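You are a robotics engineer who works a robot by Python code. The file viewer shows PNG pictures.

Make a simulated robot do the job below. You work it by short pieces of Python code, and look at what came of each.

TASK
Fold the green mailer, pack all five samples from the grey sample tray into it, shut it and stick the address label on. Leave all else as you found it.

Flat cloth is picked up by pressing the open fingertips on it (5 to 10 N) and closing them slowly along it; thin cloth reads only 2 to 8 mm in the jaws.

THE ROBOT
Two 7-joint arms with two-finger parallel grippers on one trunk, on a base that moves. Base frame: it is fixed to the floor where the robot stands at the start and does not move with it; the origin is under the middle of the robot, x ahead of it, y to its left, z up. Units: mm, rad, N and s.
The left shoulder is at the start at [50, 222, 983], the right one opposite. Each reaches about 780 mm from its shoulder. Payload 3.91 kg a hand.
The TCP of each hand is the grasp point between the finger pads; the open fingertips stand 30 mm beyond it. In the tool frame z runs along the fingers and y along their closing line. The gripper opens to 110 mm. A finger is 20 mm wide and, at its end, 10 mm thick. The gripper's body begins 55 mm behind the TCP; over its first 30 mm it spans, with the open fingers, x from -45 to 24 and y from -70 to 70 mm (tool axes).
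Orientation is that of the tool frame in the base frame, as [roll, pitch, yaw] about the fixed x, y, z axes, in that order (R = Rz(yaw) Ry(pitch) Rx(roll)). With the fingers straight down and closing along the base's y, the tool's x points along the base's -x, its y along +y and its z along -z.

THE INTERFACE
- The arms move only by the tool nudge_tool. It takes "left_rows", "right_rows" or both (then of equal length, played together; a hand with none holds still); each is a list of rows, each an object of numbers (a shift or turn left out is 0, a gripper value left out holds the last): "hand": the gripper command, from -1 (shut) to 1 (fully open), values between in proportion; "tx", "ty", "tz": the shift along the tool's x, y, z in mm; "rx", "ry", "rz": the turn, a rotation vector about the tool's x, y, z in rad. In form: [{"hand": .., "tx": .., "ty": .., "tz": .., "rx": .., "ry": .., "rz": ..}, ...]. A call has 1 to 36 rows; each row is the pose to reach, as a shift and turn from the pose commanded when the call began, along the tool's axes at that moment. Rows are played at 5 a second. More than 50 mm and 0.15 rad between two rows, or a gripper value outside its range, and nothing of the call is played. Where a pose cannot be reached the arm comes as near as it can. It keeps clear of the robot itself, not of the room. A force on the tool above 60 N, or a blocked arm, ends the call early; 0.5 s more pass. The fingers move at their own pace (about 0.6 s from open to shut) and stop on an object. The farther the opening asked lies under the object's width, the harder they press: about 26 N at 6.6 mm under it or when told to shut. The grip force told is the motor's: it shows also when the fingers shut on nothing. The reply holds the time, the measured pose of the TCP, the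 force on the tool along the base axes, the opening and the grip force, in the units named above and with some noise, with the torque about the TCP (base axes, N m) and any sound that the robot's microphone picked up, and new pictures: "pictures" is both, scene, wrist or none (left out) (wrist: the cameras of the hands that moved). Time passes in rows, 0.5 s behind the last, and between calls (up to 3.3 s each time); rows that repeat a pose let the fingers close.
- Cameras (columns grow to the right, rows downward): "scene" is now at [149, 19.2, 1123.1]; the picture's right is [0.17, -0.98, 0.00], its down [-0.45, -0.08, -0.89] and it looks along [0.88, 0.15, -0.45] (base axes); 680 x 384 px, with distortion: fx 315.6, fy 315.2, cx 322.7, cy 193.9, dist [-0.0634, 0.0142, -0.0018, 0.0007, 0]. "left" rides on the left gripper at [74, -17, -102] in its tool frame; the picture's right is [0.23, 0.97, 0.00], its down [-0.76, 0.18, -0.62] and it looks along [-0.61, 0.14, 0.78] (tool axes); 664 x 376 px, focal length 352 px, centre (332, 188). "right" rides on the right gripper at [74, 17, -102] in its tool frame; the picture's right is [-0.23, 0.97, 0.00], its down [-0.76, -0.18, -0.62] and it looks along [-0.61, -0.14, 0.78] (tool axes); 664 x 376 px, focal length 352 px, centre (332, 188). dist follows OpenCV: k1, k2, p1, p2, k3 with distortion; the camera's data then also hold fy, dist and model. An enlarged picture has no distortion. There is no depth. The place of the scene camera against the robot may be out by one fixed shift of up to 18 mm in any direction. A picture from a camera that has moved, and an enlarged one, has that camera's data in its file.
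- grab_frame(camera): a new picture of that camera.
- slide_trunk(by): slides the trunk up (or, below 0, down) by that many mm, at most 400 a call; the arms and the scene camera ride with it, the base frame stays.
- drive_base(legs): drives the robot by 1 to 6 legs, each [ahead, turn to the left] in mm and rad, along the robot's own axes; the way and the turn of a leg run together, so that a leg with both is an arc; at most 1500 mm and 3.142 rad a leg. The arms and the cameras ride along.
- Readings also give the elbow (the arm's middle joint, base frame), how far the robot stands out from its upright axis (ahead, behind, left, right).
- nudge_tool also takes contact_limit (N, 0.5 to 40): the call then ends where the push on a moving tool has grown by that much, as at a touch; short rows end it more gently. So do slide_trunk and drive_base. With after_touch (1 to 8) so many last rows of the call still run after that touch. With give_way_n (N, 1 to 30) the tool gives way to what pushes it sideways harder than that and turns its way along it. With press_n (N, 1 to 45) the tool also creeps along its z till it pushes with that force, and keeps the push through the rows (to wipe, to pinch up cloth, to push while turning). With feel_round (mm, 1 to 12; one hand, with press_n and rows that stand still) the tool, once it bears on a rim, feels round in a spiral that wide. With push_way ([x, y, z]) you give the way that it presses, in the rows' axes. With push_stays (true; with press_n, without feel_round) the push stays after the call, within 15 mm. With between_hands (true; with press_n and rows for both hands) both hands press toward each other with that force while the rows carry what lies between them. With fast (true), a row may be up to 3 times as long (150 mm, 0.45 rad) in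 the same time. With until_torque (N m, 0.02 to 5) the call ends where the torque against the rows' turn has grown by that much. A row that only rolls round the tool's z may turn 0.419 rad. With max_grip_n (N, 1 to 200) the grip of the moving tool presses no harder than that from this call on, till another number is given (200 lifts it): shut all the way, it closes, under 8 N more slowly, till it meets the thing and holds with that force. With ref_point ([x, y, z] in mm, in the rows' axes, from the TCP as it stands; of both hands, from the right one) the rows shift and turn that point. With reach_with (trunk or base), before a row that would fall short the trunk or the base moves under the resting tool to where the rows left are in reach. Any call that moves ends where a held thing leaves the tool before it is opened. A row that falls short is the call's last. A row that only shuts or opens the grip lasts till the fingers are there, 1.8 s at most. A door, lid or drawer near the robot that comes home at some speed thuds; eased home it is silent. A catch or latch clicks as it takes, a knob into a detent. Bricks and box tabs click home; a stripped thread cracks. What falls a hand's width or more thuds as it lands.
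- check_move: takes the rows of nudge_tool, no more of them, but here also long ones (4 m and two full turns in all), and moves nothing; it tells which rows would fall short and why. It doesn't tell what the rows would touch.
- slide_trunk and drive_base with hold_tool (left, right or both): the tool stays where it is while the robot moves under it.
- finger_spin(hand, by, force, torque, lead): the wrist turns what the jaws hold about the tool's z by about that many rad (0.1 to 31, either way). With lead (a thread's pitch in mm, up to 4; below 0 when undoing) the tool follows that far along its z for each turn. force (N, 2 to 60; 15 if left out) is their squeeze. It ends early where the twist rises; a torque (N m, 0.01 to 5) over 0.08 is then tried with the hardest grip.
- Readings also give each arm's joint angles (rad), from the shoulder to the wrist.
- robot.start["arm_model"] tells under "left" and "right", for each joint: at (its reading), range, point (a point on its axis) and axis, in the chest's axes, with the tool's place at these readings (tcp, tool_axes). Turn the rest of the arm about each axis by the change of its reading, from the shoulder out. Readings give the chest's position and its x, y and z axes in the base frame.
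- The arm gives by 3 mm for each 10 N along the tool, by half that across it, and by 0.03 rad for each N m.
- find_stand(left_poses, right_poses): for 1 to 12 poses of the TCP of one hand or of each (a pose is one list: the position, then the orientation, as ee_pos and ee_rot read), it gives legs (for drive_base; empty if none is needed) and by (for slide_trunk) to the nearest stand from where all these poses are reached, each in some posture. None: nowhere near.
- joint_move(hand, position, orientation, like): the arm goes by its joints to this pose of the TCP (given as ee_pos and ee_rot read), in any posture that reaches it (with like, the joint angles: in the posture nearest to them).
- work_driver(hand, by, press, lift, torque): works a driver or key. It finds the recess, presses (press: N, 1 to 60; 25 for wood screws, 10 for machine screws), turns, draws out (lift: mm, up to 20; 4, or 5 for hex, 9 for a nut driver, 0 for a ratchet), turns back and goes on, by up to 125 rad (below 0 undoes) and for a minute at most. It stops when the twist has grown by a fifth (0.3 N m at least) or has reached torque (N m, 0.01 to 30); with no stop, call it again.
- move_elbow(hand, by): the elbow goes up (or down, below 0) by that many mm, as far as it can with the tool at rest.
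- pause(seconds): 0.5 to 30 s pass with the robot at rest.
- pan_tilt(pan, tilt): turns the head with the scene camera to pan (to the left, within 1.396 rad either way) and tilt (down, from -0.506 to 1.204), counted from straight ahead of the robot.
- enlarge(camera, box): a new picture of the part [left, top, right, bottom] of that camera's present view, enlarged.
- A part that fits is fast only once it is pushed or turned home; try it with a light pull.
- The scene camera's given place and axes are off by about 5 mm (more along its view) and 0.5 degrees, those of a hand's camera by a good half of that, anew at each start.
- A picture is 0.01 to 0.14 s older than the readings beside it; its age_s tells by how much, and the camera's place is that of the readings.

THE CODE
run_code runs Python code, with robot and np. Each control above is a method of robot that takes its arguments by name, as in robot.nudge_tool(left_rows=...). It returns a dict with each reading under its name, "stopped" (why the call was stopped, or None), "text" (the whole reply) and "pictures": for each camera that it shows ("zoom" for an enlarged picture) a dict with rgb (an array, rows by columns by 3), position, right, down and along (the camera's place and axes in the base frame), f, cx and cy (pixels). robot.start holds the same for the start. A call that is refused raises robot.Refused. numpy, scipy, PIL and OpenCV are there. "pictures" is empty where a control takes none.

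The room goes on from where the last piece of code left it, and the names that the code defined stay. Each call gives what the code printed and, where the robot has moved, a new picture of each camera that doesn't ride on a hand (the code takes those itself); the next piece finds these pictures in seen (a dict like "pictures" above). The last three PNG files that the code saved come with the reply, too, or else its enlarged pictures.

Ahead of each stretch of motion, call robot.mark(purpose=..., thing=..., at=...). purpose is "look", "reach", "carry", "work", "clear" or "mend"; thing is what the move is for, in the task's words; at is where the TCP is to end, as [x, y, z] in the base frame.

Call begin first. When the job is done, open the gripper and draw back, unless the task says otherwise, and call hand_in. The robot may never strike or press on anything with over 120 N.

Request:
begin()

```text
The code runs in /workdir/runs/start0.
time: 0.0
left_ee_pos: [369.9, 161.7, 1059.6]
left_ee_rot: [-3.141, -0.001, 3.141]
left_contact_force: [0.5, 0.5, -0.4]
left_wrist_torque: [-0.01, 0.0, -0.03]
left_finger_gap: 110.3
left_grasp_force: 0.0
left_joint angles: [2.131, 0.67, -1.393, 1.682, -1.028, 2.011, -1.963]
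left_elbow: [255.3, 393.7, 1119.1]
right_ee_pos: [368.3, -164.2, 1027.9]
right_ee_rot: [-3.141, 0.0, 3.141]
right_contact_force: [-0.3, -0.3, 0.1]
right_wrist_torque: [0.02, 0.03, 0.01]
right_finger_gap: 109.7
right_grasp_force: 0.1
right_joint angles: [1.998, 0.705, -1.302, 1.78, -1.096, 2.011, -1.913]
right_elbow: [265.1, -401.2, 1088.0]
trunk travel left (down, up): [-225.0, 257.0]
robot x, y, heading: [0.6, -0.8, 0.0]
stands out: [415.0, 293.0, 458.0, 468.0]
chest position: [0.1, -0.3, 983.5]
chest axes: [[1.0, 0.0, 0.0], [0.0, 1.0, 0.0], [0.0, 0.0, 1.0]]
head pan, tilt: [0.175, 0.471]
at 0 s; pictures: scene
```

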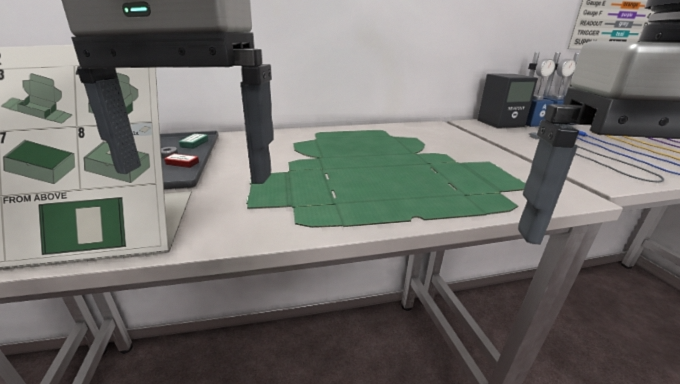

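```python
from PIL import Image
import json
def save(p,name):
    Image.fromarray(np.asarray(p['rgb']).astype(np.uint8)).save(name)
print(robot.start.keys())
print({k:v for k,v in robot.start['pictures']['scene'].items() if k!='rgb'})
print(robot.start['arm_model'])
for c in ['left','right']:
    r=robot.grab_frame(camera=c)
    p=r['pictures'][c]
    print({k:v for k,v in p.items() if k!='rgb'})
    save(p,c+'.png')
r=robot.enlarge(camera='scene',box=[0,40,230,280]); save(r['pictures']['zoom'],'z.png')
```

```text
dict_keys(['stopped', 'text', 'time', 'left_ee_pos', 'left_ee_rot', 'left_contact_force', 'left_wrist_torque', 'left_finger_gap', 'left_grasp_force', 'left_joint angles', 'left_elbow', 'right_ee_pos', 'right_ee_rot', 'right_contact_force', 'right_wrist_torque', 'right_finger_gap', 'right_grasp_force', 'right_joint angles', 'right_elbow', 'trunk travel left (down, up)', 'robot x, y, heading', 'stands out', 'chest position', 'chest axes', 'head pan, tilt', 'pictures', 'arm_model'])
{'position': array([ 149. ,   19.2, 1123.1]), 'right': array([ 0.1732, -0.9849,  0.    ]), 'down': array([-0.4473, -0.0786, -0.8909]), 'along': array([ 0.8775,  0.1543, -0.4541]), 'f': 315.6, 'cx': 322.7, 'cy': 193.9, 'fy': 315.2, 'dist': array([-0.0634,  0.0142, -0.0018,  0.0007,  0.    ]), 'model': 'radial', 'age_s': 0.04}
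{'left': {'at': [2.13175, 0.67073, -1.3926, 1.6832, -1.02782, 2.00992, -1.96315], 'range': [[-1.15192, 2.96706], [-0.40143, 2.56563], [-2.56563, 2.56563], [0.03491, 2.51327], [-2.86234, 2.86234], [-2.00713, 2.00713], [-3.00197, 3.00197]], 'point': [[50.0, 157.8, 0.0], [50.0, 222.2, 0.0], [109.2, 277.7, 37.2], [255.9, 391.8, 133.5], [302.0, 325.4, 182.1], [369.9, 161.7, 265.5], [369.9, 161.7, 210.5]], 'axis': [[0.0, -1.0, 0.0], [-0.5319, 0.0, 0.8468], [-0.6633, -0.6216, -0.4167], [0.6168, -0.1388, -0.7748], [-0.3467, 0.8358, -0.4257], [0.9237, 0.3831, -0.0002], [-0.0001, 0.0006, 1.0]], 'slides': [False, False, False, False, False, False, False], 'tcp': [369.9, 161.6, 75.5], 'tool_axes': [[-1.0, -0.0007, -0.0001], [-0.0007, 1.0, -0.0006], [0.0001, -0.0006, -1.0]]}, 'right': {'at': [1.99858, 0.70511, -1.30114, 1.77989, -1.09676, 2.00992, -1.91358], 'range': [[-1.15192, 2.96706], [-0.40143, 2.56563], [-2.56563, 2.56563], [0.03491, 2.51327], [-2.86234, 2.86234], [-2.00713, 2.00713], [-3.00197, 3.00197]], 'point': [[50.0, -157.8, 0.0], [50.0, -222.2, 0.0], [111.9, -280.1, 28.2], [265.4, -400.4, 104.0], [308.9, -331.5, 151.5], [368.4, -164.5, 234.7], [368.4, -164.6, 179.7]], 'axis': [[0.0, -1.0, 0.0], [0.4149, 0.0, -0.9099], [0.6929, -0.6481, 0.3159], [-0.5569, -0.2028, 0.8054], [0.3042, 0.8525, 0.425], [-0.9419, 0.336, 0.0], [-0.0001, -0.0001, -1.0]], 'slides': [False, False, False, False, False, False, False], 'tcp': [368.4, -164.6, 44.7], 'tool_axes': [[-1.0, -0.0001, 0.0001], [-0.0001, 1.0, -0.0001], [-0.0001, -0.0001, -1.0]]}}
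{'position': array([ 295.5,  143.9, 1161.7]), 'right': array([-2.272e-01,  9.739e-01, -2.000e-04]), 'down': array([0.7619, 0.1779, 0.6228]), 'along': array([ 0.6065,  0.1413, -0.7824]), 'f': 352.4, 'cx': 332.0, 'cy': 188.0, 'age_s': 0.035}
{'position': array([ 294.9, -147.8, 1130.4]), 'right': array([2.266e-01, 9.740e-01, 2.000e-04]), 'down': array([ 0.7604, -0.177 ,  0.6249]), 'along': array([ 0.6087, -0.1414, -0.7807]), 'f': 352.4, 'cx': 332.0, 'cy': 188.0, 'age_s': 0.028}
at 0 s; pictures: left.png, right.png, z.png
```

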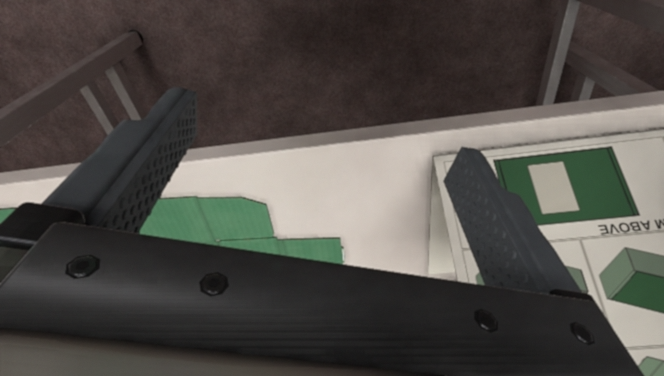

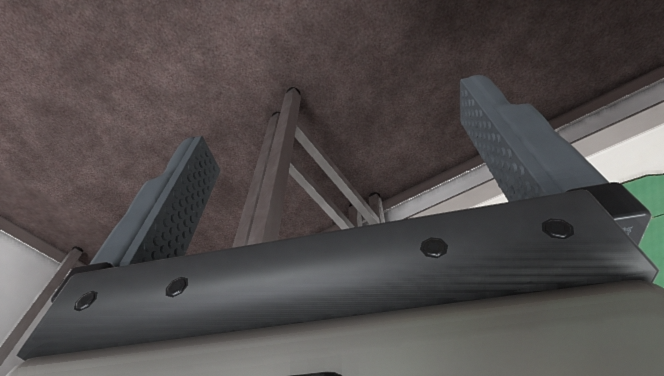

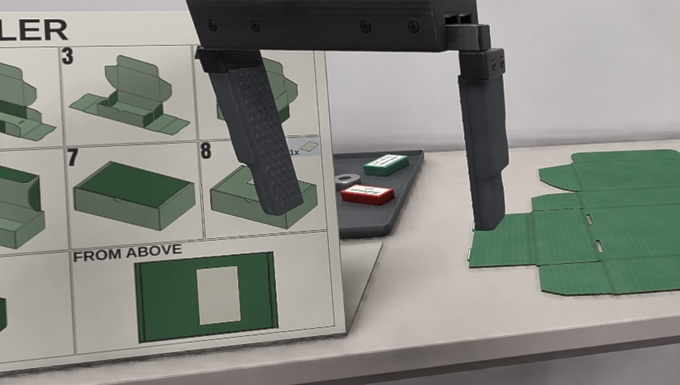

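```python
r=robot.enlarge(camera='scene',box=[235,110,545,250]); Z0=r['pictures']['zoom']; save(Z0,'z0.png')
print({k:v for k,v in Z0.items() if k!='rgb'})
S0=robot.grab_frame(camera='scene')['pictures']['scene']
robot.mark(purpose='look',thing='instruction sheet and sample tray',at=[369.9,161.7,1059.6])
r=robot.pan_tilt(pan=0.85,tilt=0.47); S1=r['pictures']['scene']; print(r['text'])
```

```text
{'position': array([ 149. ,   19.2, 1123.1]), 'right': array([ 0.1732, -0.9849,  0.    ]), 'down': array([-0.4473, -0.0786, -0.8909]), 'along': array([ 0.8775,  0.1543, -0.4541]), 'f': 675.3, 'cx': 189.2, 'cy': 222.3, 'age_s': 0.04}
time: 1.4
left_ee_pos: [369.9, 161.7, 1059.6]
left_ee_rot: [-3.141, -0.001, 3.141]
left_contact_force: [0.1, 0.2, 1.6]
left_wrist_torque: [0.01, -0.02, -0.01]
left_finger_gap: 110.3
left_grasp_force: 0.0
left_joint angles: [2.131, 0.67, -1.393, 1.682, -1.028, 2.011, -1.963]
left_elbow: [255.3, 393.7, 1119.1]
right_ee_pos: [368.3, -164.2, 1027.9]
right_ee_rot: [-3.141, 0.0, 3.141]
right_contact_force: [-0.9, 0.8, 0.1]
right_wrist_torque: [0.02, -0.01, -0.02]
right_finger_gap: 109.7
right_grasp_force: 0.0
right_joint angles: [1.998, 0.705, -1.302, 1.78, -1.096, 2.011, -1.913]
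right_elbow: [265.1, -401.2, 1088.0]
trunk travel left (down, up): [-225.0, 257.0]
robot x, y, heading: [0.6, -0.8, 0.0]
stands out: [415.0, 293.0, 458.0, 468.0]
chest position: [0.1, -0.3, 983.5]
chest axes: [[1.0, 0.0, 0.0], [0.0, 1.0, 0.0], [0.0, 0.0, 1.0]]
head pan, tilt: [0.85, 0.471]
at 1 s; pictures: scene, z0.png
```

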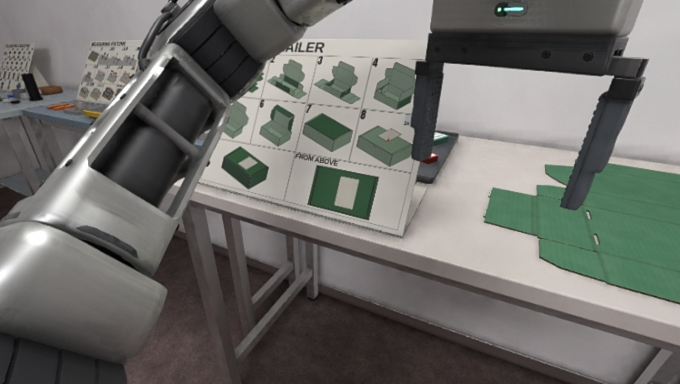

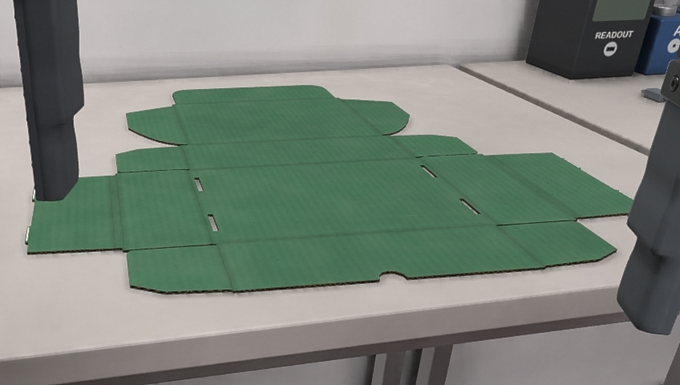

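```python
r=robot.enlarge(camera='scene',box=[190,30,430,165]); save(r['pictures']['zoom'],'z1.png')
r=robot.enlarge(camera='scene',box=[190,120,430,240]); save(r['pictures']['zoom'],'z2.png')
r=robot.enlarge(camera='scene',box=[300,50,430,125]); save(r['pictures']['zoom'],'z3.png')
```

```text
at 1 s; pictures: z1.png, z2.png, z3.png
```

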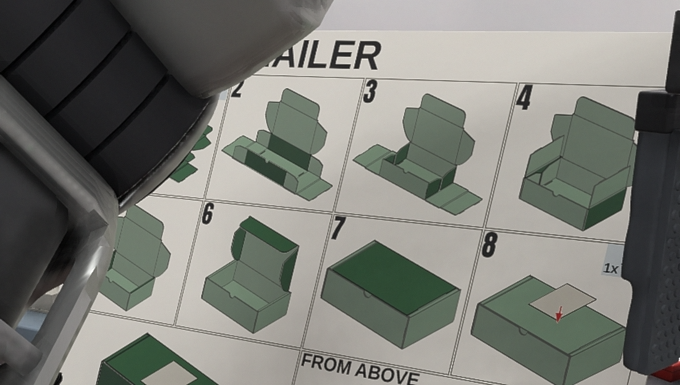

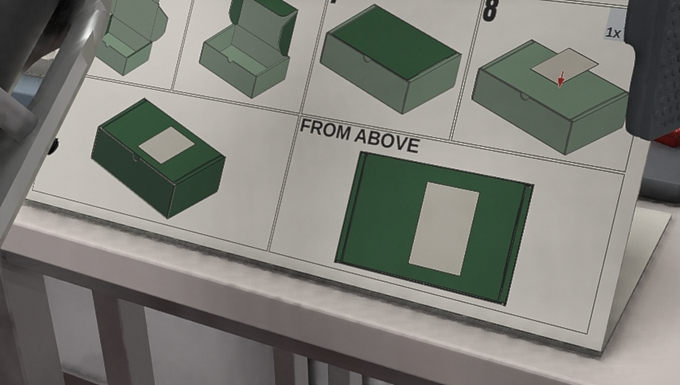

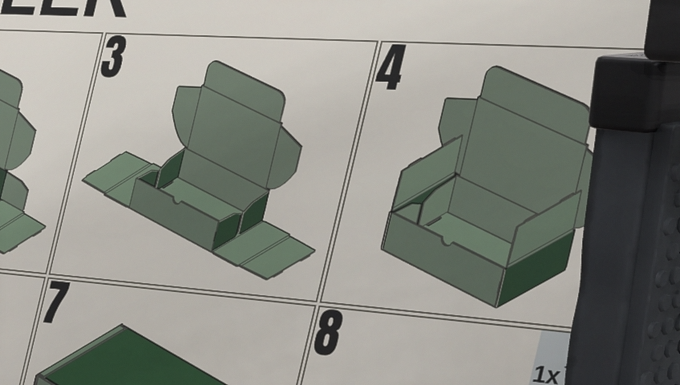

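```python
import cv2
from scipy.spatial.transform import Rotation as Rot
def ray(p,u,v):
    if 'dist' in p and p.get('dist') is not None:
        K=np.array([[p['f'],0,p['cx']],[0,p.get('fy',p['f']),p['cy']],[0,0,1.]])
        x,y=cv2.undistortPoints(np.array([[[u,v]]],float),K,np.array(p['dist'],float))[0,0]
    else:
        x=(u-p['cx'])/p['f']; y=(v-p['cy'])/p['f']
    d=x*np.array(p['right'])+y*np.array(p['down'])+np.array(p['along'])
    return np.array(p['position'],float),d/np.linalg.norm(d)
def onz(p,u,v,z):
    o,d=ray(p,u,v); return o+d*(z-o[2])/d[2]
def proj(p,X):
    X=np.asarray(X,float)-np.array(p['position'])
    x=X@np.array(p['right']);y=X@np.array(p['down']);z=X@np.array(p['along'])
    x=x/z;y=y/z
    if 'dist' in p and p.get('dist') is not None:
        k1,k2,p1,p2,k3=p['dist']; r2=x*x+y*y; k=1+k1*r2+k2*r2*r2+k3*r2**3
        x,y=x*k+2*p1*x*y+p2*(r2+2*x*x), y*k+p1*(r2+2*y*y)+2*p2*x*y
    return np.stack([p['cx']+p['f']*x,p['cy']+p.get('fy',p['f'])*y],-1)
def tri(*obs):
    A=np.zeros((3,3));b=np.zeros(3);L=[]
    for p,u,v in obs:
        o,d=ray(p,u,v);M=np.eye(3)-np.outer(d,d);A+=M;b+=M@o;L.append((o,M))
    X=np.linalg.solve(A,b)
    return X,[round(float(np.linalg.norm(M@(X-o))),1) for o,M in L]
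np.set_printoptions(precision=1,suppress=True)
L0=robot.grab_frame(camera='left')['pictures']['left']
LZ=robot.enlarge(camera='left',box=[130,150,370,285])['pictures']['zoom']; save(LZ,'z1.png')
print(tri((L0,342,239),(Z0,28,253)))
print(tri((L0,268,205),(Z0,130,286)))
print(tri((L0,196,197),(Z0,233,291)))
```

```text
(array([619.4, 236.9, 841.5]), [4.8, 4.8])
(array([576.6, 136.4, 847. ]), [5.3, 5.3])
(array([576.1,  56.6, 853.1]), [6.5, 6.5])
at 1 s; pictures: z1.png
```

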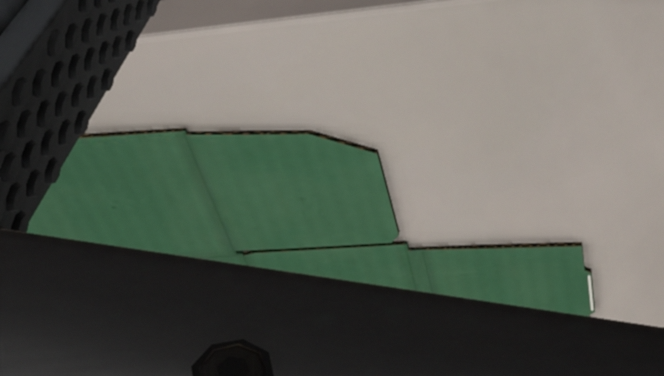

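```python
def ortho(p,z,x0,x1,y0,y1,s=1.5,grid=50):
    # image up = +x, left = +y
    xs=np.arange(x1,x0,-1/s); ys=np.arange(y1,y0,-1/s)
    X,Y=np.meshgrid(xs,ys,indexing='ij')
    P=np.stack([X,Y,np.full_like(X,z)],-1)
    uv=proj(p,P).astype(np.float32)
    im=cv2.remap(np.ascontiguousarray(p['rgb']).astype(np.uint8),uv[...,0],uv[...,1],cv2.INTER_CUBIC)
    im=np.ascontiguousarray(im)
    if grid:
        for gx in range(int(np.ceil(x0/grid)*grid),int(x1),grid):
            r_=int((x1-gx)*s); cv2.line(im,(0,r_),(8,r_),(255,255,0),1); cv2.putText(im,str(gx),(10,r_+4),0,0.4,(255,255,0),1)
        for gy in range(int(np.ceil(y0/grid)*grid),int(y1),grid):
            c_=int((y1-gy)*s); cv2.line(im,(c_,0),(c_,8),(255,255,0),1); cv2.putText(im,str(gy),(c_-12,20),0,0.4,(255,255,0),1)
            for gx in range(int(np.ceil(x0/grid)*grid),int(x1),grid):
                cv2.circle(im,(c_,int((x1-gx)*s)),1,(255,0,0),-1)
    return im
Image.fromarray(ortho(Z0,848,450,1150,-400,350,1.3)).save('z1.png')
Image.fromarray(ortho(S0,848,350,1300,-600,700,0.8,100)).save('z2.png')
```

```text
at 1 s; pictures: z1.png, z2.png
```

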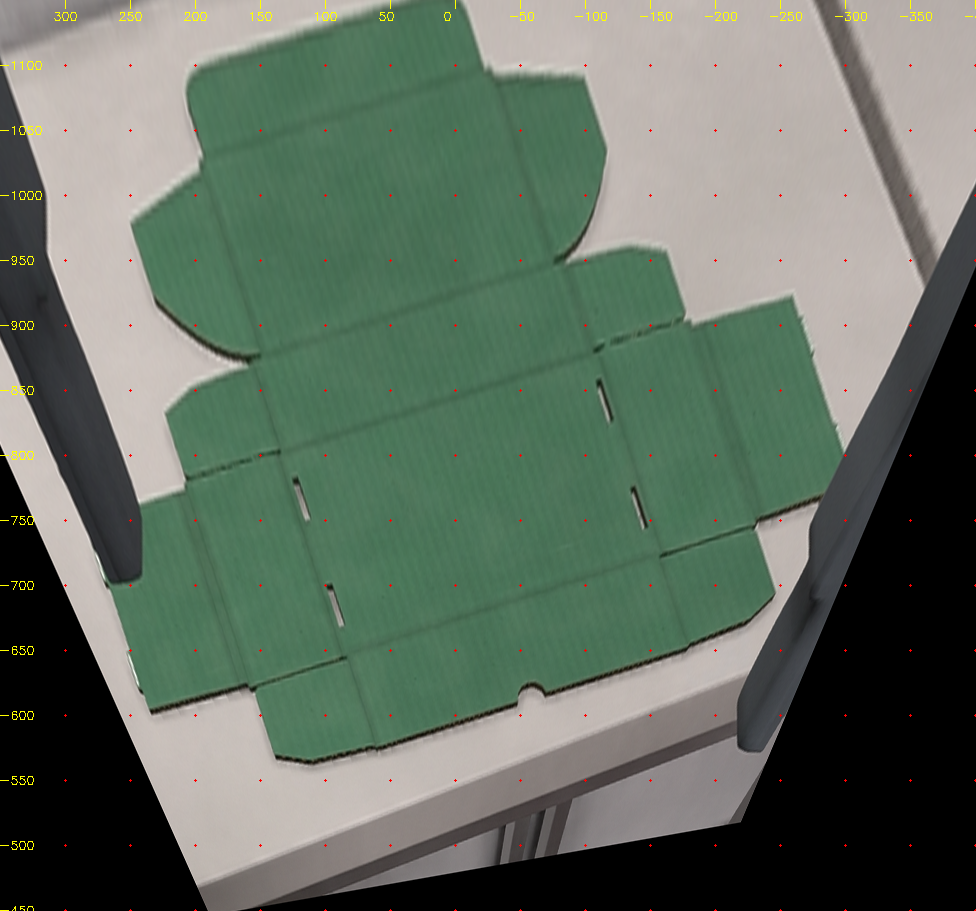

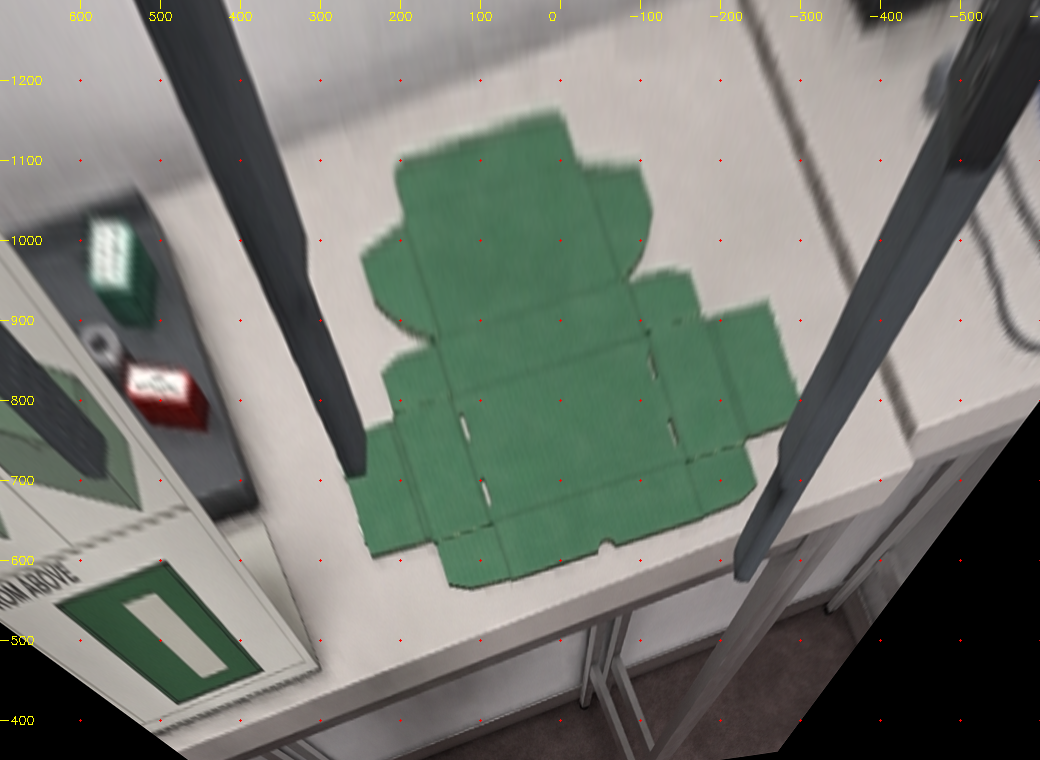

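```python
r=robot.enlarge(camera='scene',box=[470,175,583,239]); save(r['pictures']['zoom'],'z1.png')
r=robot.enlarge(camera='scene',box=[530,235,680,320]); save(r['pictures']['zoom'],'z2.png')
r=robot.enlarge(camera='left',box=[250,190,360,270]); save(r['pictures']['zoom'],'z3.png')
```

```text
at 1 s; pictures: z1.png, z2.png, z3.png
```

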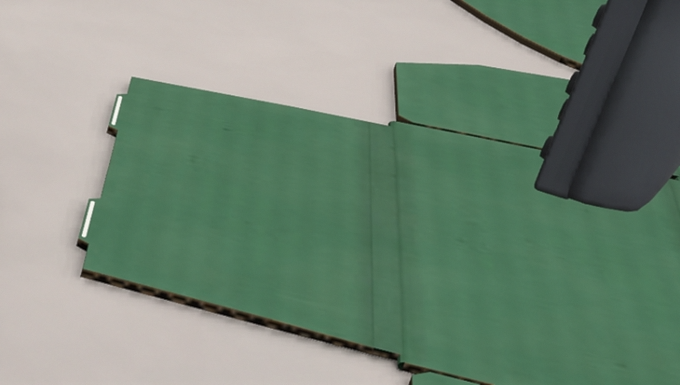

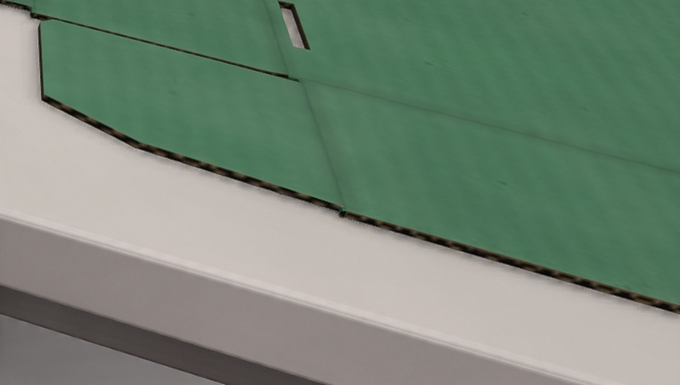

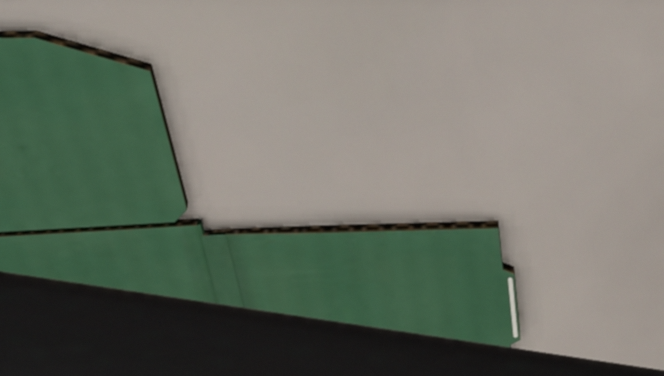

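```python
robot.mark(purpose='look',thing='sample tray and address label',at=[369.9,161.7,1259.6])
r=robot.slide_trunk(by=200)
r=robot.pan_tilt(pan=0.45,tilt=0.65); S2=r['pictures']['scene']; print(r['text'])
L1=robot.grab_frame(camera='left')['pictures']['left']; save(L1,'z1.png')
```

```text
time: 5.8
left_ee_pos: [370.2, 162.0, 1258.2]
left_ee_rot: [-3.141, -0.001, 3.141]
left_contact_force: [-0.2, -0.9, -0.4]
left_wrist_torque: [-0.02, -0.03, -0.01]
left_finger_gap: 110.3
left_grasp_force: 0.0
left_joint angles: [2.133, 0.672, -1.395, 1.684, -1.026, 2.009, -1.963]
left_elbow: [254.3, 391.9, 1316.3]
right_ee_pos: [368.2, -165.3, 1227.4]
right_ee_rot: [-3.141, 0.0, 3.141]
right_contact_force: [0.1, -0.4, 0.9]
right_wrist_torque: [-0.01, 0.0, 0.0]
right_finger_gap: 109.7
right_grasp_force: 0.0
right_joint angles: [1.998, 0.707, -1.302, 1.78, -1.096, 2.009, -1.915]
right_elbow: [265.3, -402.9, 1287.1]
trunk travel left (down, up): [-425.0, 57.0]
robot x, y, heading: [0.6, -0.8, 0.0]
stands out: [415.0, 293.0, 458.0, 468.0]
chest position: [-0.2, 0.3, 1183.2]
chest axes: [[1.0, 0.0, 0.0], [0.0, 1.0, 0.0], [0.0, 0.0, 1.0]]
head pan, tilt: [0.45, 0.648]
at 6 s; pictures: scene, z1.png
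```

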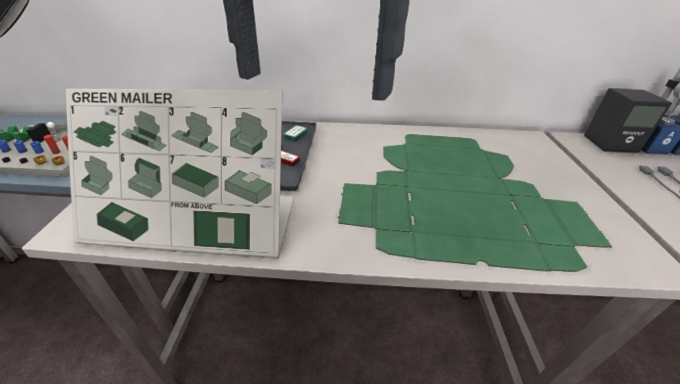

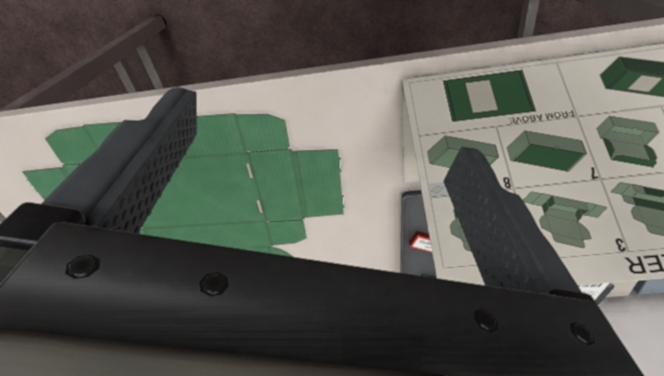

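```python
r=robot.enlarge(camera='scene',box=[55,80,300,215]); save(r['pictures']['zoom'],'z1.png')
r=robot.enlarge(camera='left',box=[540,250,664,330]); save(r['pictures']['zoom'],'z2.png')
Z2=robot.enlarge(camera='scene',box=[325,120,625,290])['pictures']['zoom']; save(Z2,'z3.png')
LZ1=robot.enlarge(camera='left',box=[160,100,400,260])['pictures']['zoom']
print(S2['position'])
```

```text
[ 133.6   45.3 1304.2]
at 6 s; pictures: z1.png, z2.png, z3.png
```

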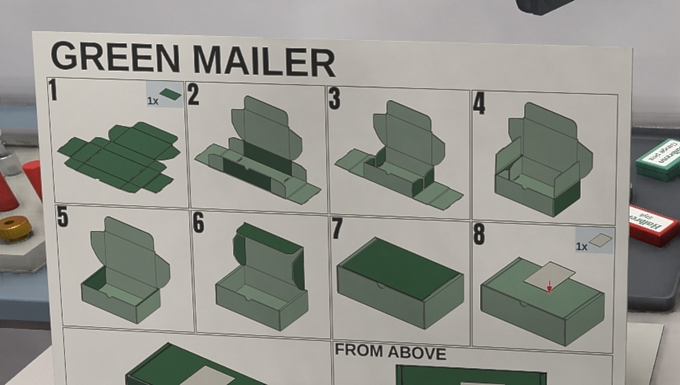

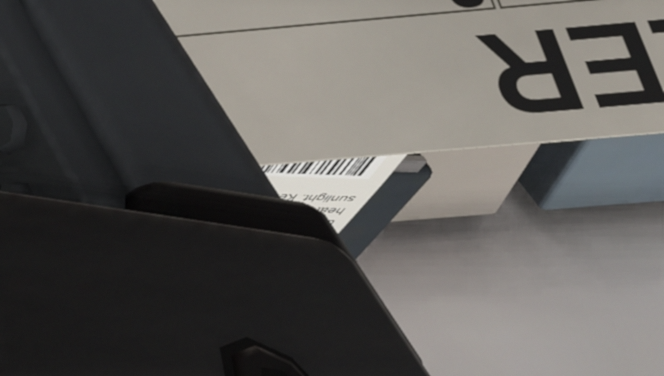

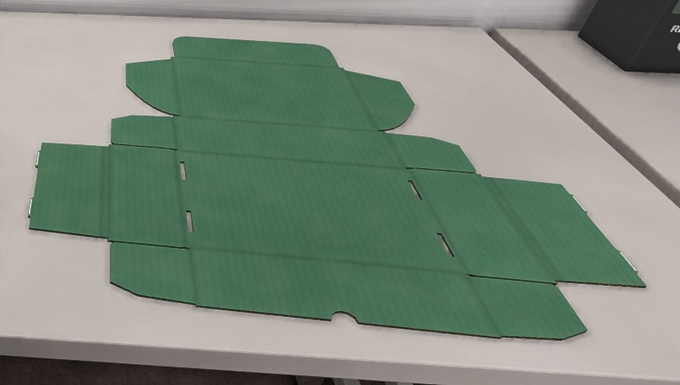

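```python
def big(p,name,k=2,box=None):
    im=Image.fromarray(np.asarray(p['rgb']).astype(np.uint8))
    if box: im=im.crop(box)
    im.resize((im.width*k,im.height*k),Image.BICUBIC).save(name)
big(LZ1,'z1.png');big(Z2,'z2.png');big(Z0,'z3.png')
print(LZ1['rgb'].shape,Z2['rgb'].shape,Z0['rgb'].shape)
```

```text
(376, 664, 3) (385, 680, 3) (385, 680, 3)
at 6 s; pictures: z1.png, z2.png, z3.png
```

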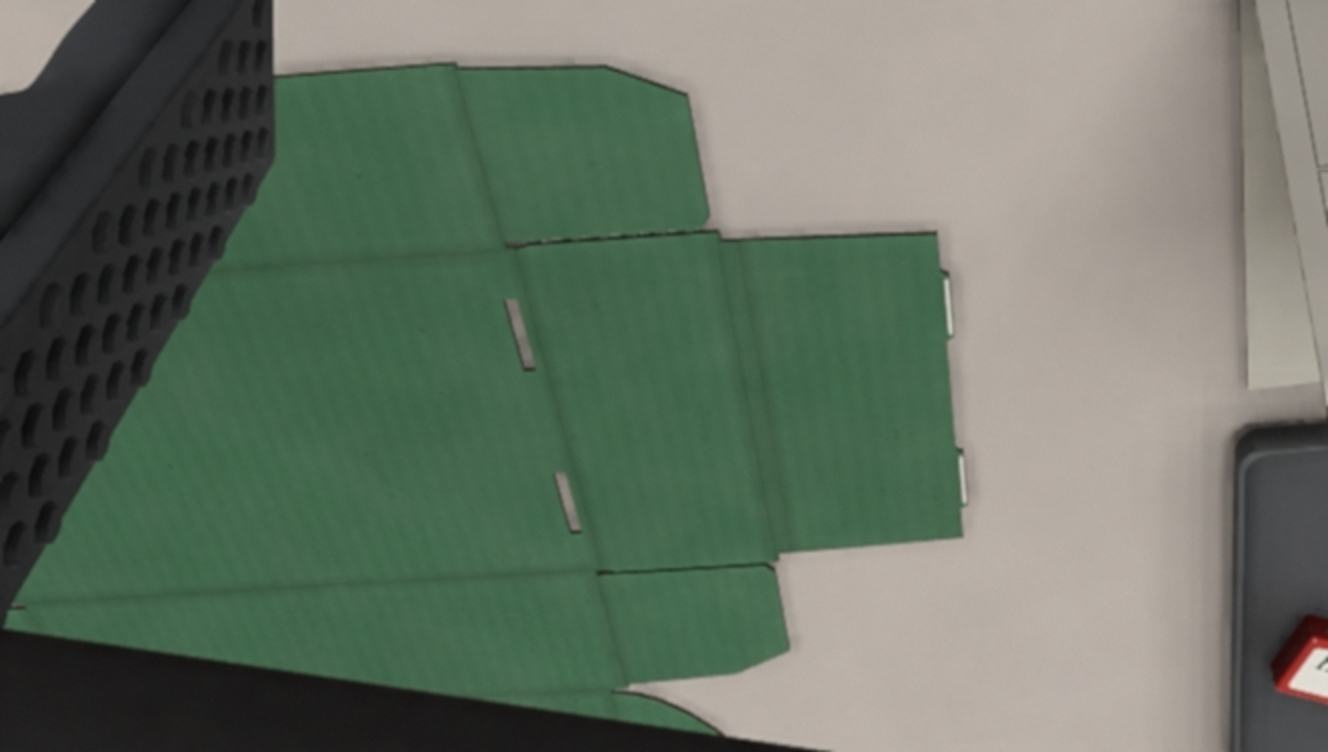

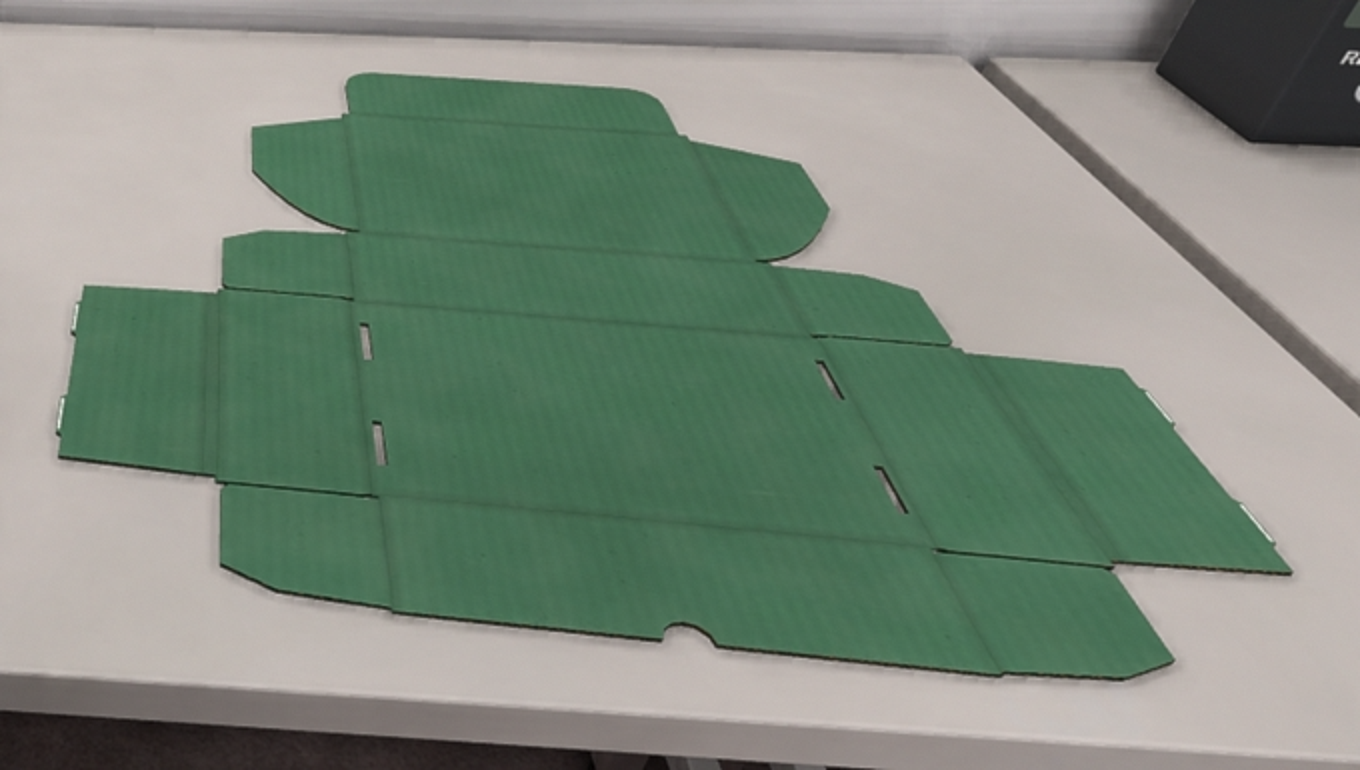

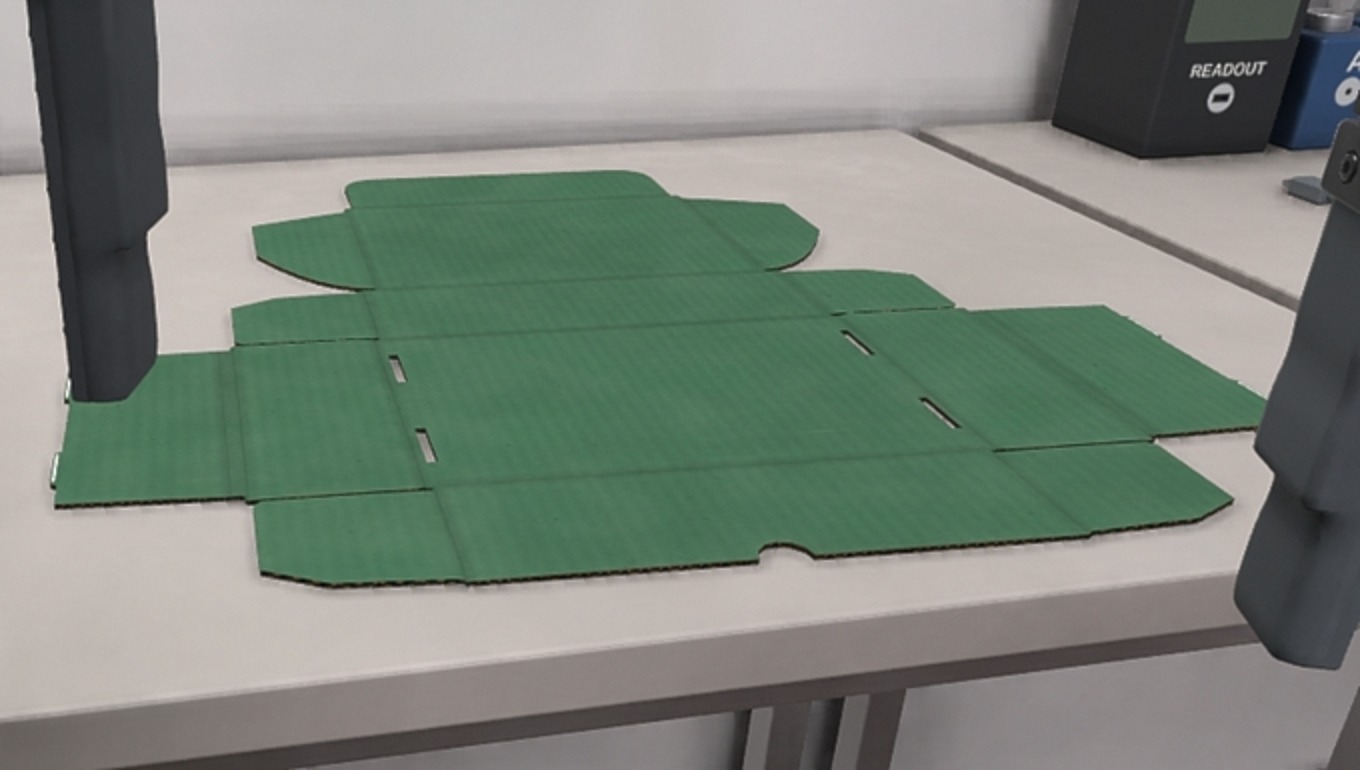

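```python
from scipy.optimize import least_squares
h=lambda u,v:((u+.5)/2-.5,(v+.5)/2-.5)
OBS={'A':[('L',LZ1,*h(937,234)),('L',LZ,582,246),('S',Z2,*h(59,456)),('S',Z0,*h(55,504))],
'B':[('L',LZ1,*h(962,536)),('S',Z2,*h(84,286))],
'C':[('L',LZ1,*h(687,96)),('L',LZ,377,152),('S',Z2,*h(220,563)),('S',Z0,*h(260,571))],
'D':[('L',LZ1,*h(456,65)),('L',LZ,186,131),('S',Z2,*h(393,609)),('S',Z0,*h(467,581))],
'E':[('L',LZ1,*h(520,334)),('S',Z2,*h(379,443)),('S',Z0,*h(426,445))],
'F':[('L',LZ1,*h(568,502)),('S',Z2,*h(366,341)),('S',Z0,*h(397,368))],
'G':[('L',LZ1,*h(790,649)),('S',Z2,*h(223,238)),('S',Z0,*h(232,309))],
'H':[('S',Z2,*h(891,489)),('S',Z0,*h(939,412))],
'I':[('S',Z2,*h(830,380)),('S',Z0,*h(858,342))],
'J':[('S',Z2,*h(252,127)),('S',Z0,*h(253,226))],
'K':[('S',Z2,*h(800,163)),('S',Z0,*h(785,204))],
'L':[('S',Z2,*h(1174,659)),('S',Z0,*h(1233,498))]}
def corr(p,sh=(0,0,0),rv=(0,0,0),shc=(0,0,0)):
    q=dict(p); A=np.array([p['right'],p['down'],p['along']]).T
    B=A@Rot.from_rotvec(rv).as_matrix()
    q['right'],q['down'],q['along']=B.T; q['position']=np.array(p['position'])+np.array(sh)+A@np.array(shc); return q
names=list(OBS)
def res(x):
    z=x[0];out=[]
    for i,n in enumerate(names):
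        P=np.array([x[13+2*i],x[14+2*i],z])
        for c,p,u,v in OBS[n]:
            q=corr(p,x[1:4],x[4:7]) if c=='S' else corr(p,(0,0,0),x[7:10],x[10:13])
            out+=list((proj(q,P)-[u,v])/0.8)
    out+=list(x[1:4]/10)+list(x[4:7]/0.006)+list(x[7:10]/0.004)+list(x[10:13]/2)
    return np.array(out)
x0=np.r_[848,np.zeros(12),np.concatenate([onz(OBS[n][-1][1],*OBS[n][-1][2:],848)[:2] for n in names])]
s=least_squares(res,x0,x_scale='jac'); x=s.x
print(x[0],x[1:4],np.degrees(x[4:10]),x[10:13],np.sqrt(np.mean(s.fun**2)))
print(np.sqrt(np.diag(np.linalg.inv(s.jac.T@s.jac)))[:4])
for i,n in enumerate(names): print(n,x[13+2*i:15+2*i])
CAL=x[:13].copy()
```

```text
861.5098980112627 [ 7.7 -0.1  7.2] [-0.1  0.3  0.   0.1  0.3  0.3] [ 0.1 -0.4  0. ] 0.5054695074297201
[2.2 2.5 2.3 2.4]
A [600.7 227.1]
B [738.9 270.8]
C [566.  132.9]
D [571.8  57.2]
E [677.   86.8]
F [756.4 112.2]
G [820.3 214. ]
H [ 750.5 -140.7]
I [ 829.8 -115.7]
J [962.9 238.5]
K [1072.2 -101.2]
L [ 686.7 -242.8]
at 6 s; pictures: none, as the robot has not moved
```

```python
def cs(p): return corr(p,CAL[1:4],CAL[4:7])
def cl(p): return corr(p,(0,0,0),CAL[7:10],CAL[10:13])
class Fr:
    def __init__(s,o,a):
        s.o=np.array(o,float); s.a=a; s.R=Rot.from_euler('z',a).as_matrix()
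    def w(s,p): return np.asarray(p,float)@s.R.T+s.o
    def l(s,P): return (np.asarray(P,float)-s.o)@s.R
def orthoF(p,F,z,x0,x1,y0,y1,s=2,grid=50):
    xs=np.arange(x1,x0,-1/s); ys=np.arange(y1,y0,-1/s)
    X,Y=np.meshgrid(xs,ys,indexing='ij')
    P=F.w(np.stack([X,Y,np.full_like(X,z)],-1))
    uv=proj(p,P).astype(np.float32)
    im=np.ascontiguousarray(cv2.remap(np.ascontiguousarray(p['rgb']).astype(np.uint8),uv[...,0],uv[...,1],cv2.INTER_CUBIC))
    for gx in range(int(np.ceil(x0/grid)*grid),int(x1),grid):
        r_=int((x1-gx)*s); cv2.line(im,(0,r_),(8,r_),(255,255,0),1); cv2.putText(im,str(gx),(10,r_+4),0,0.4,(255,255,0),1)
    for gy in range(int(np.ceil(y0/grid)*grid),int(y1),grid):
        c_=int((y1-gy)*s); cv2.line(im,(c_,0),(c_,8),(255,255,0),1); cv2.putText(im,str(gy),(c_-12,20),0,0.4,(255,255,0),1)
        for gx in range(int(np.ceil(x0/grid)*grid),int(x1),grid):
            cv2.circle(im,(c_,int((x1-gx)*s)),1,(255,0,0),-1)
    return im
B=Fr([753.4,-14.4,858.5],np.radians(17.75))
Image.fromarray(orthoF(cs(Z2),B,3,-250,450,-330,330,2)).save('z1.png')
Image.fromarray(orthoF(cs(S2),B,0,-300,600,-500,1100,0.8,100)).save('z2.png')
# sheet corners
for n,a,b in [('sheet TR',(S2,282,92),(S1,419,42)),('sheet BR',(S2,277,257),(S1,402,237))]:
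    X,e=tri((cs(a[0]),*a[1:]),(cs(b[0]),*b[1:])); print(n,X,e,B.l(X))
```

```text
sheet TR [ 591.1  362.  1121.4] [20.9, 20.9] [-39.8 408.  262.9]
sheet BR [459.4 290.1 865.7] [0.2, 0.2] [-187.2  379.6    7.2]
at 6 s; pictures: z1.png, z2.png
```

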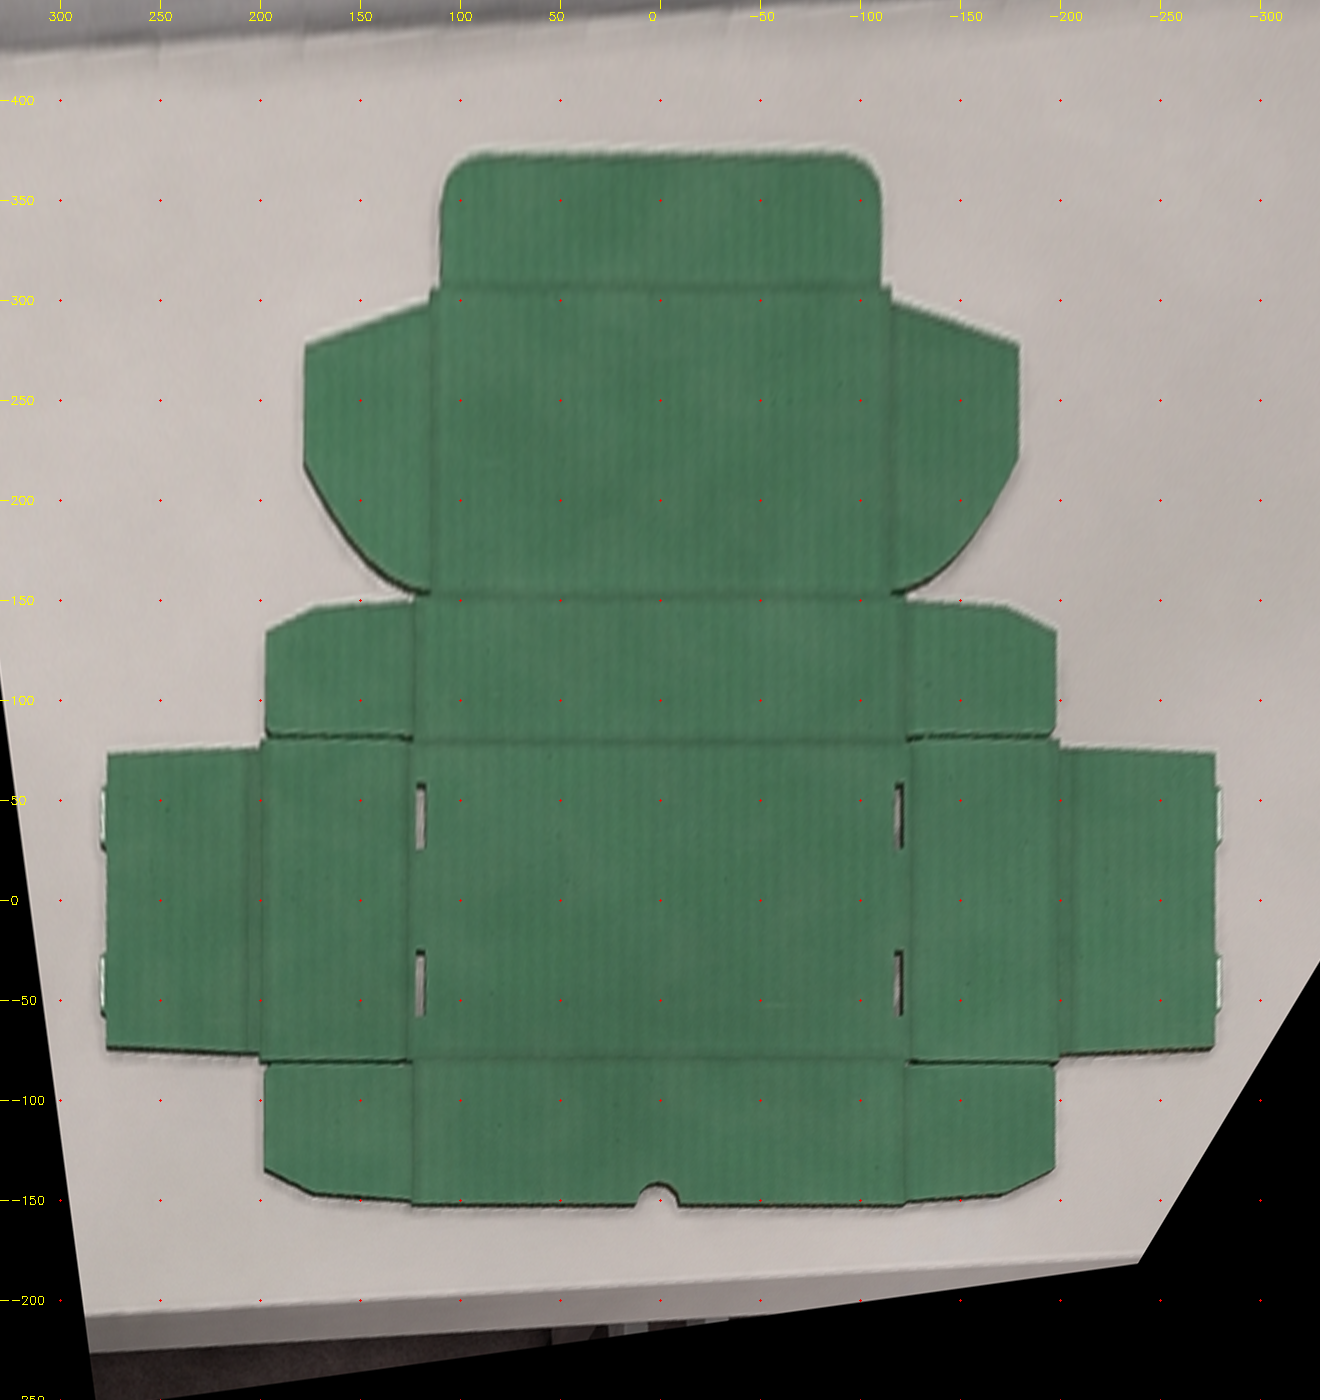

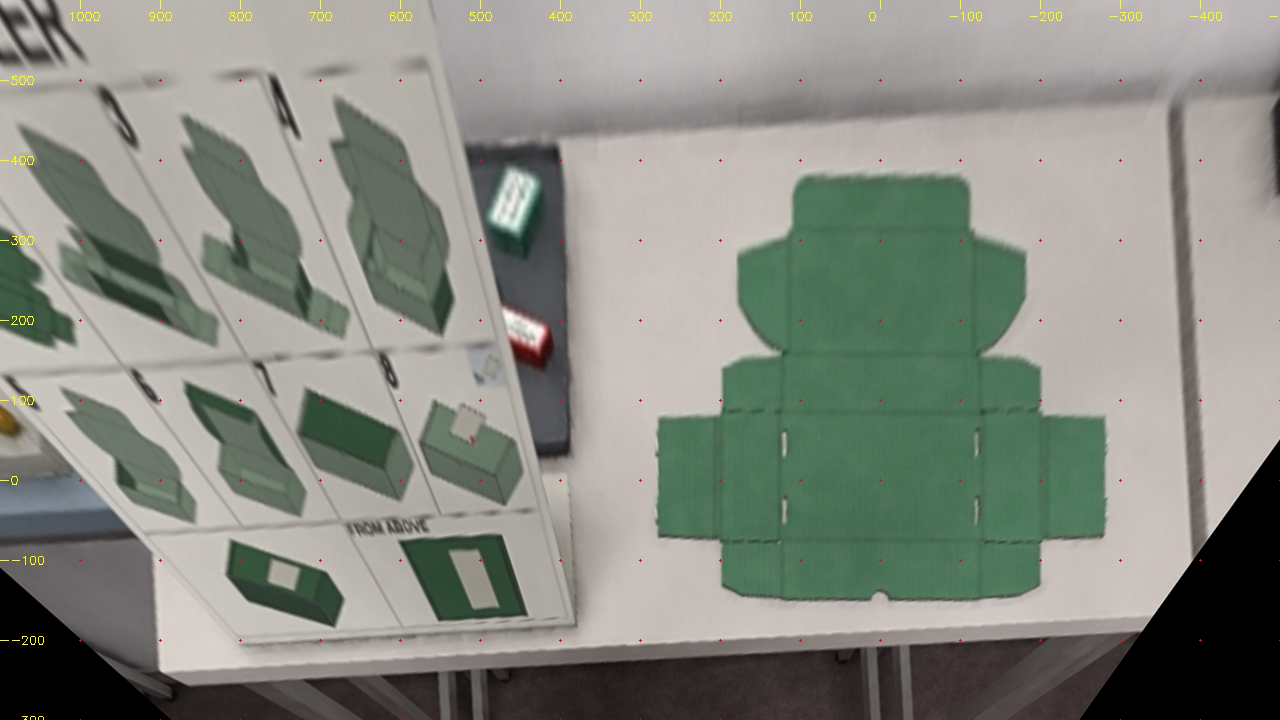

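```python
robot.mark(purpose='look',thing='green mailer and the room in front of the table',at=[370,162,1258])
r=robot.pan_tilt(pan=0.0,tilt=1.1); S3=r['pictures']['scene']; print(S3['position'],S3['along'])
print(tri((cs(S2),282,92),(cl(L1),443,306)))
```

```text
[ 113.    -0.  1263.7] [ 0.5 -0.  -0.9]
(array([ 654. ,  375.7, 1100.4]), [1.9, 1.9])
at 7 s; pictures: scene
```

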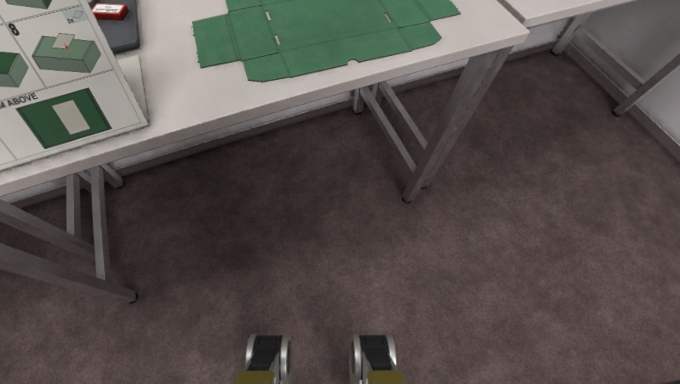

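```python
for n,uv in [('Rleg',(408,200)),('Lleg',(133,298))]: print(n,B.l(onz(cs(S3),*uv,0)))
print('sheet TR',B.l([654,375.7,1100.4]))
AM=robot.start['arm_model']
def fk(side,q):
    m=AM[side]; Rm=np.eye(3); t=np.zeros(3); pts=[]; axs=[]
    for i in range(7):
        p=np.array(m['point'][i]); a=np.array(m['axis'][i]); a=a/np.linalg.norm(a)
        pts.append(Rm@p+t); axs.append(Rm@a)
        Ri=Rot.from_rotvec(a*(q[i]-m['at'][i])).as_matrix()
        t=Rm@(p-Ri@p)+t; Rm=Rm@Ri
    return Rm@np.array(m['tcp'])+t, Rm@np.array(m['tool_axes']).T, np.array(pts), np.array(axs)
def ik(side,P,Rt,q0,it=60):
    # chest frame, damped least squares from q0
    q=np.array(q0,float); rg=np.array(AM[side]['range'])
    for k in range(it):
        p,Rm,pts,axs=fk(side,q)
        e=np.r_[(P-p)/300,Rot.from_matrix(Rt@Rm.T).as_rotvec()]
        if np.linalg.norm(e)<1e-3: break
        J=np.r_[np.cross(axs,p-pts).T/300,axs.T]
        w=np.ones(7)
        for _ in range(3):
            Jw=J*w; dq=w*(Jw.T@np.linalg.solve(Jw@Jw.T+1e-3*np.eye(6),e))
            bad=((q<=rg[:,0]+0.021)&(dq<0))|((q>=rg[:,1]-0.021)&(dq>0))
            if not bad.any(): break
            w[bad]=0
        n=np.abs(dq).max()
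        if n>0.3: dq*=0.3/n
        q=np.clip(q+dq,rg[:,0]+0.02,rg[:,1]-0.02)
    return q,np.linalg.norm(e[:3])*300,np.linalg.norm(e[3:])
st=r
for sd in ['left','right']:
    p,Rm,pts,_=fk(sd,st[sd+'_joint angles']); print(p+st['chest position'],st[sd+'_ee_pos'],pts[3]+st['chest position'],st[sd+'_elbow'])
print(robot.check_move(left_rows=[{'tx':-200,'tz':350}])['text'])
r=robot.enlarge(camera='scene',box=[200,290,440,384]); save(r['pictures']['zoom'],'z1.png')
```

```text
Rleg [-131.3 -353.4 -858.5]
Lleg [-196.3  861.  -858.5]
sheet TR [ 24.3 401.8 241.9]
[ 369.5  162.2 1258.5] [370.2, 162.0, 1258.3] [ 255.4  392.4 1316.8] [254.3, 391.9, 1316.3]
[ 368.3 -164.7 1227.5] [368.2, -165.3, 1227.5] [ 265.  -400.5 1286.9] [265.3, -402.9, 1287.1]
every row is in reach
at 7 s; pictures: scene, z1.png
```

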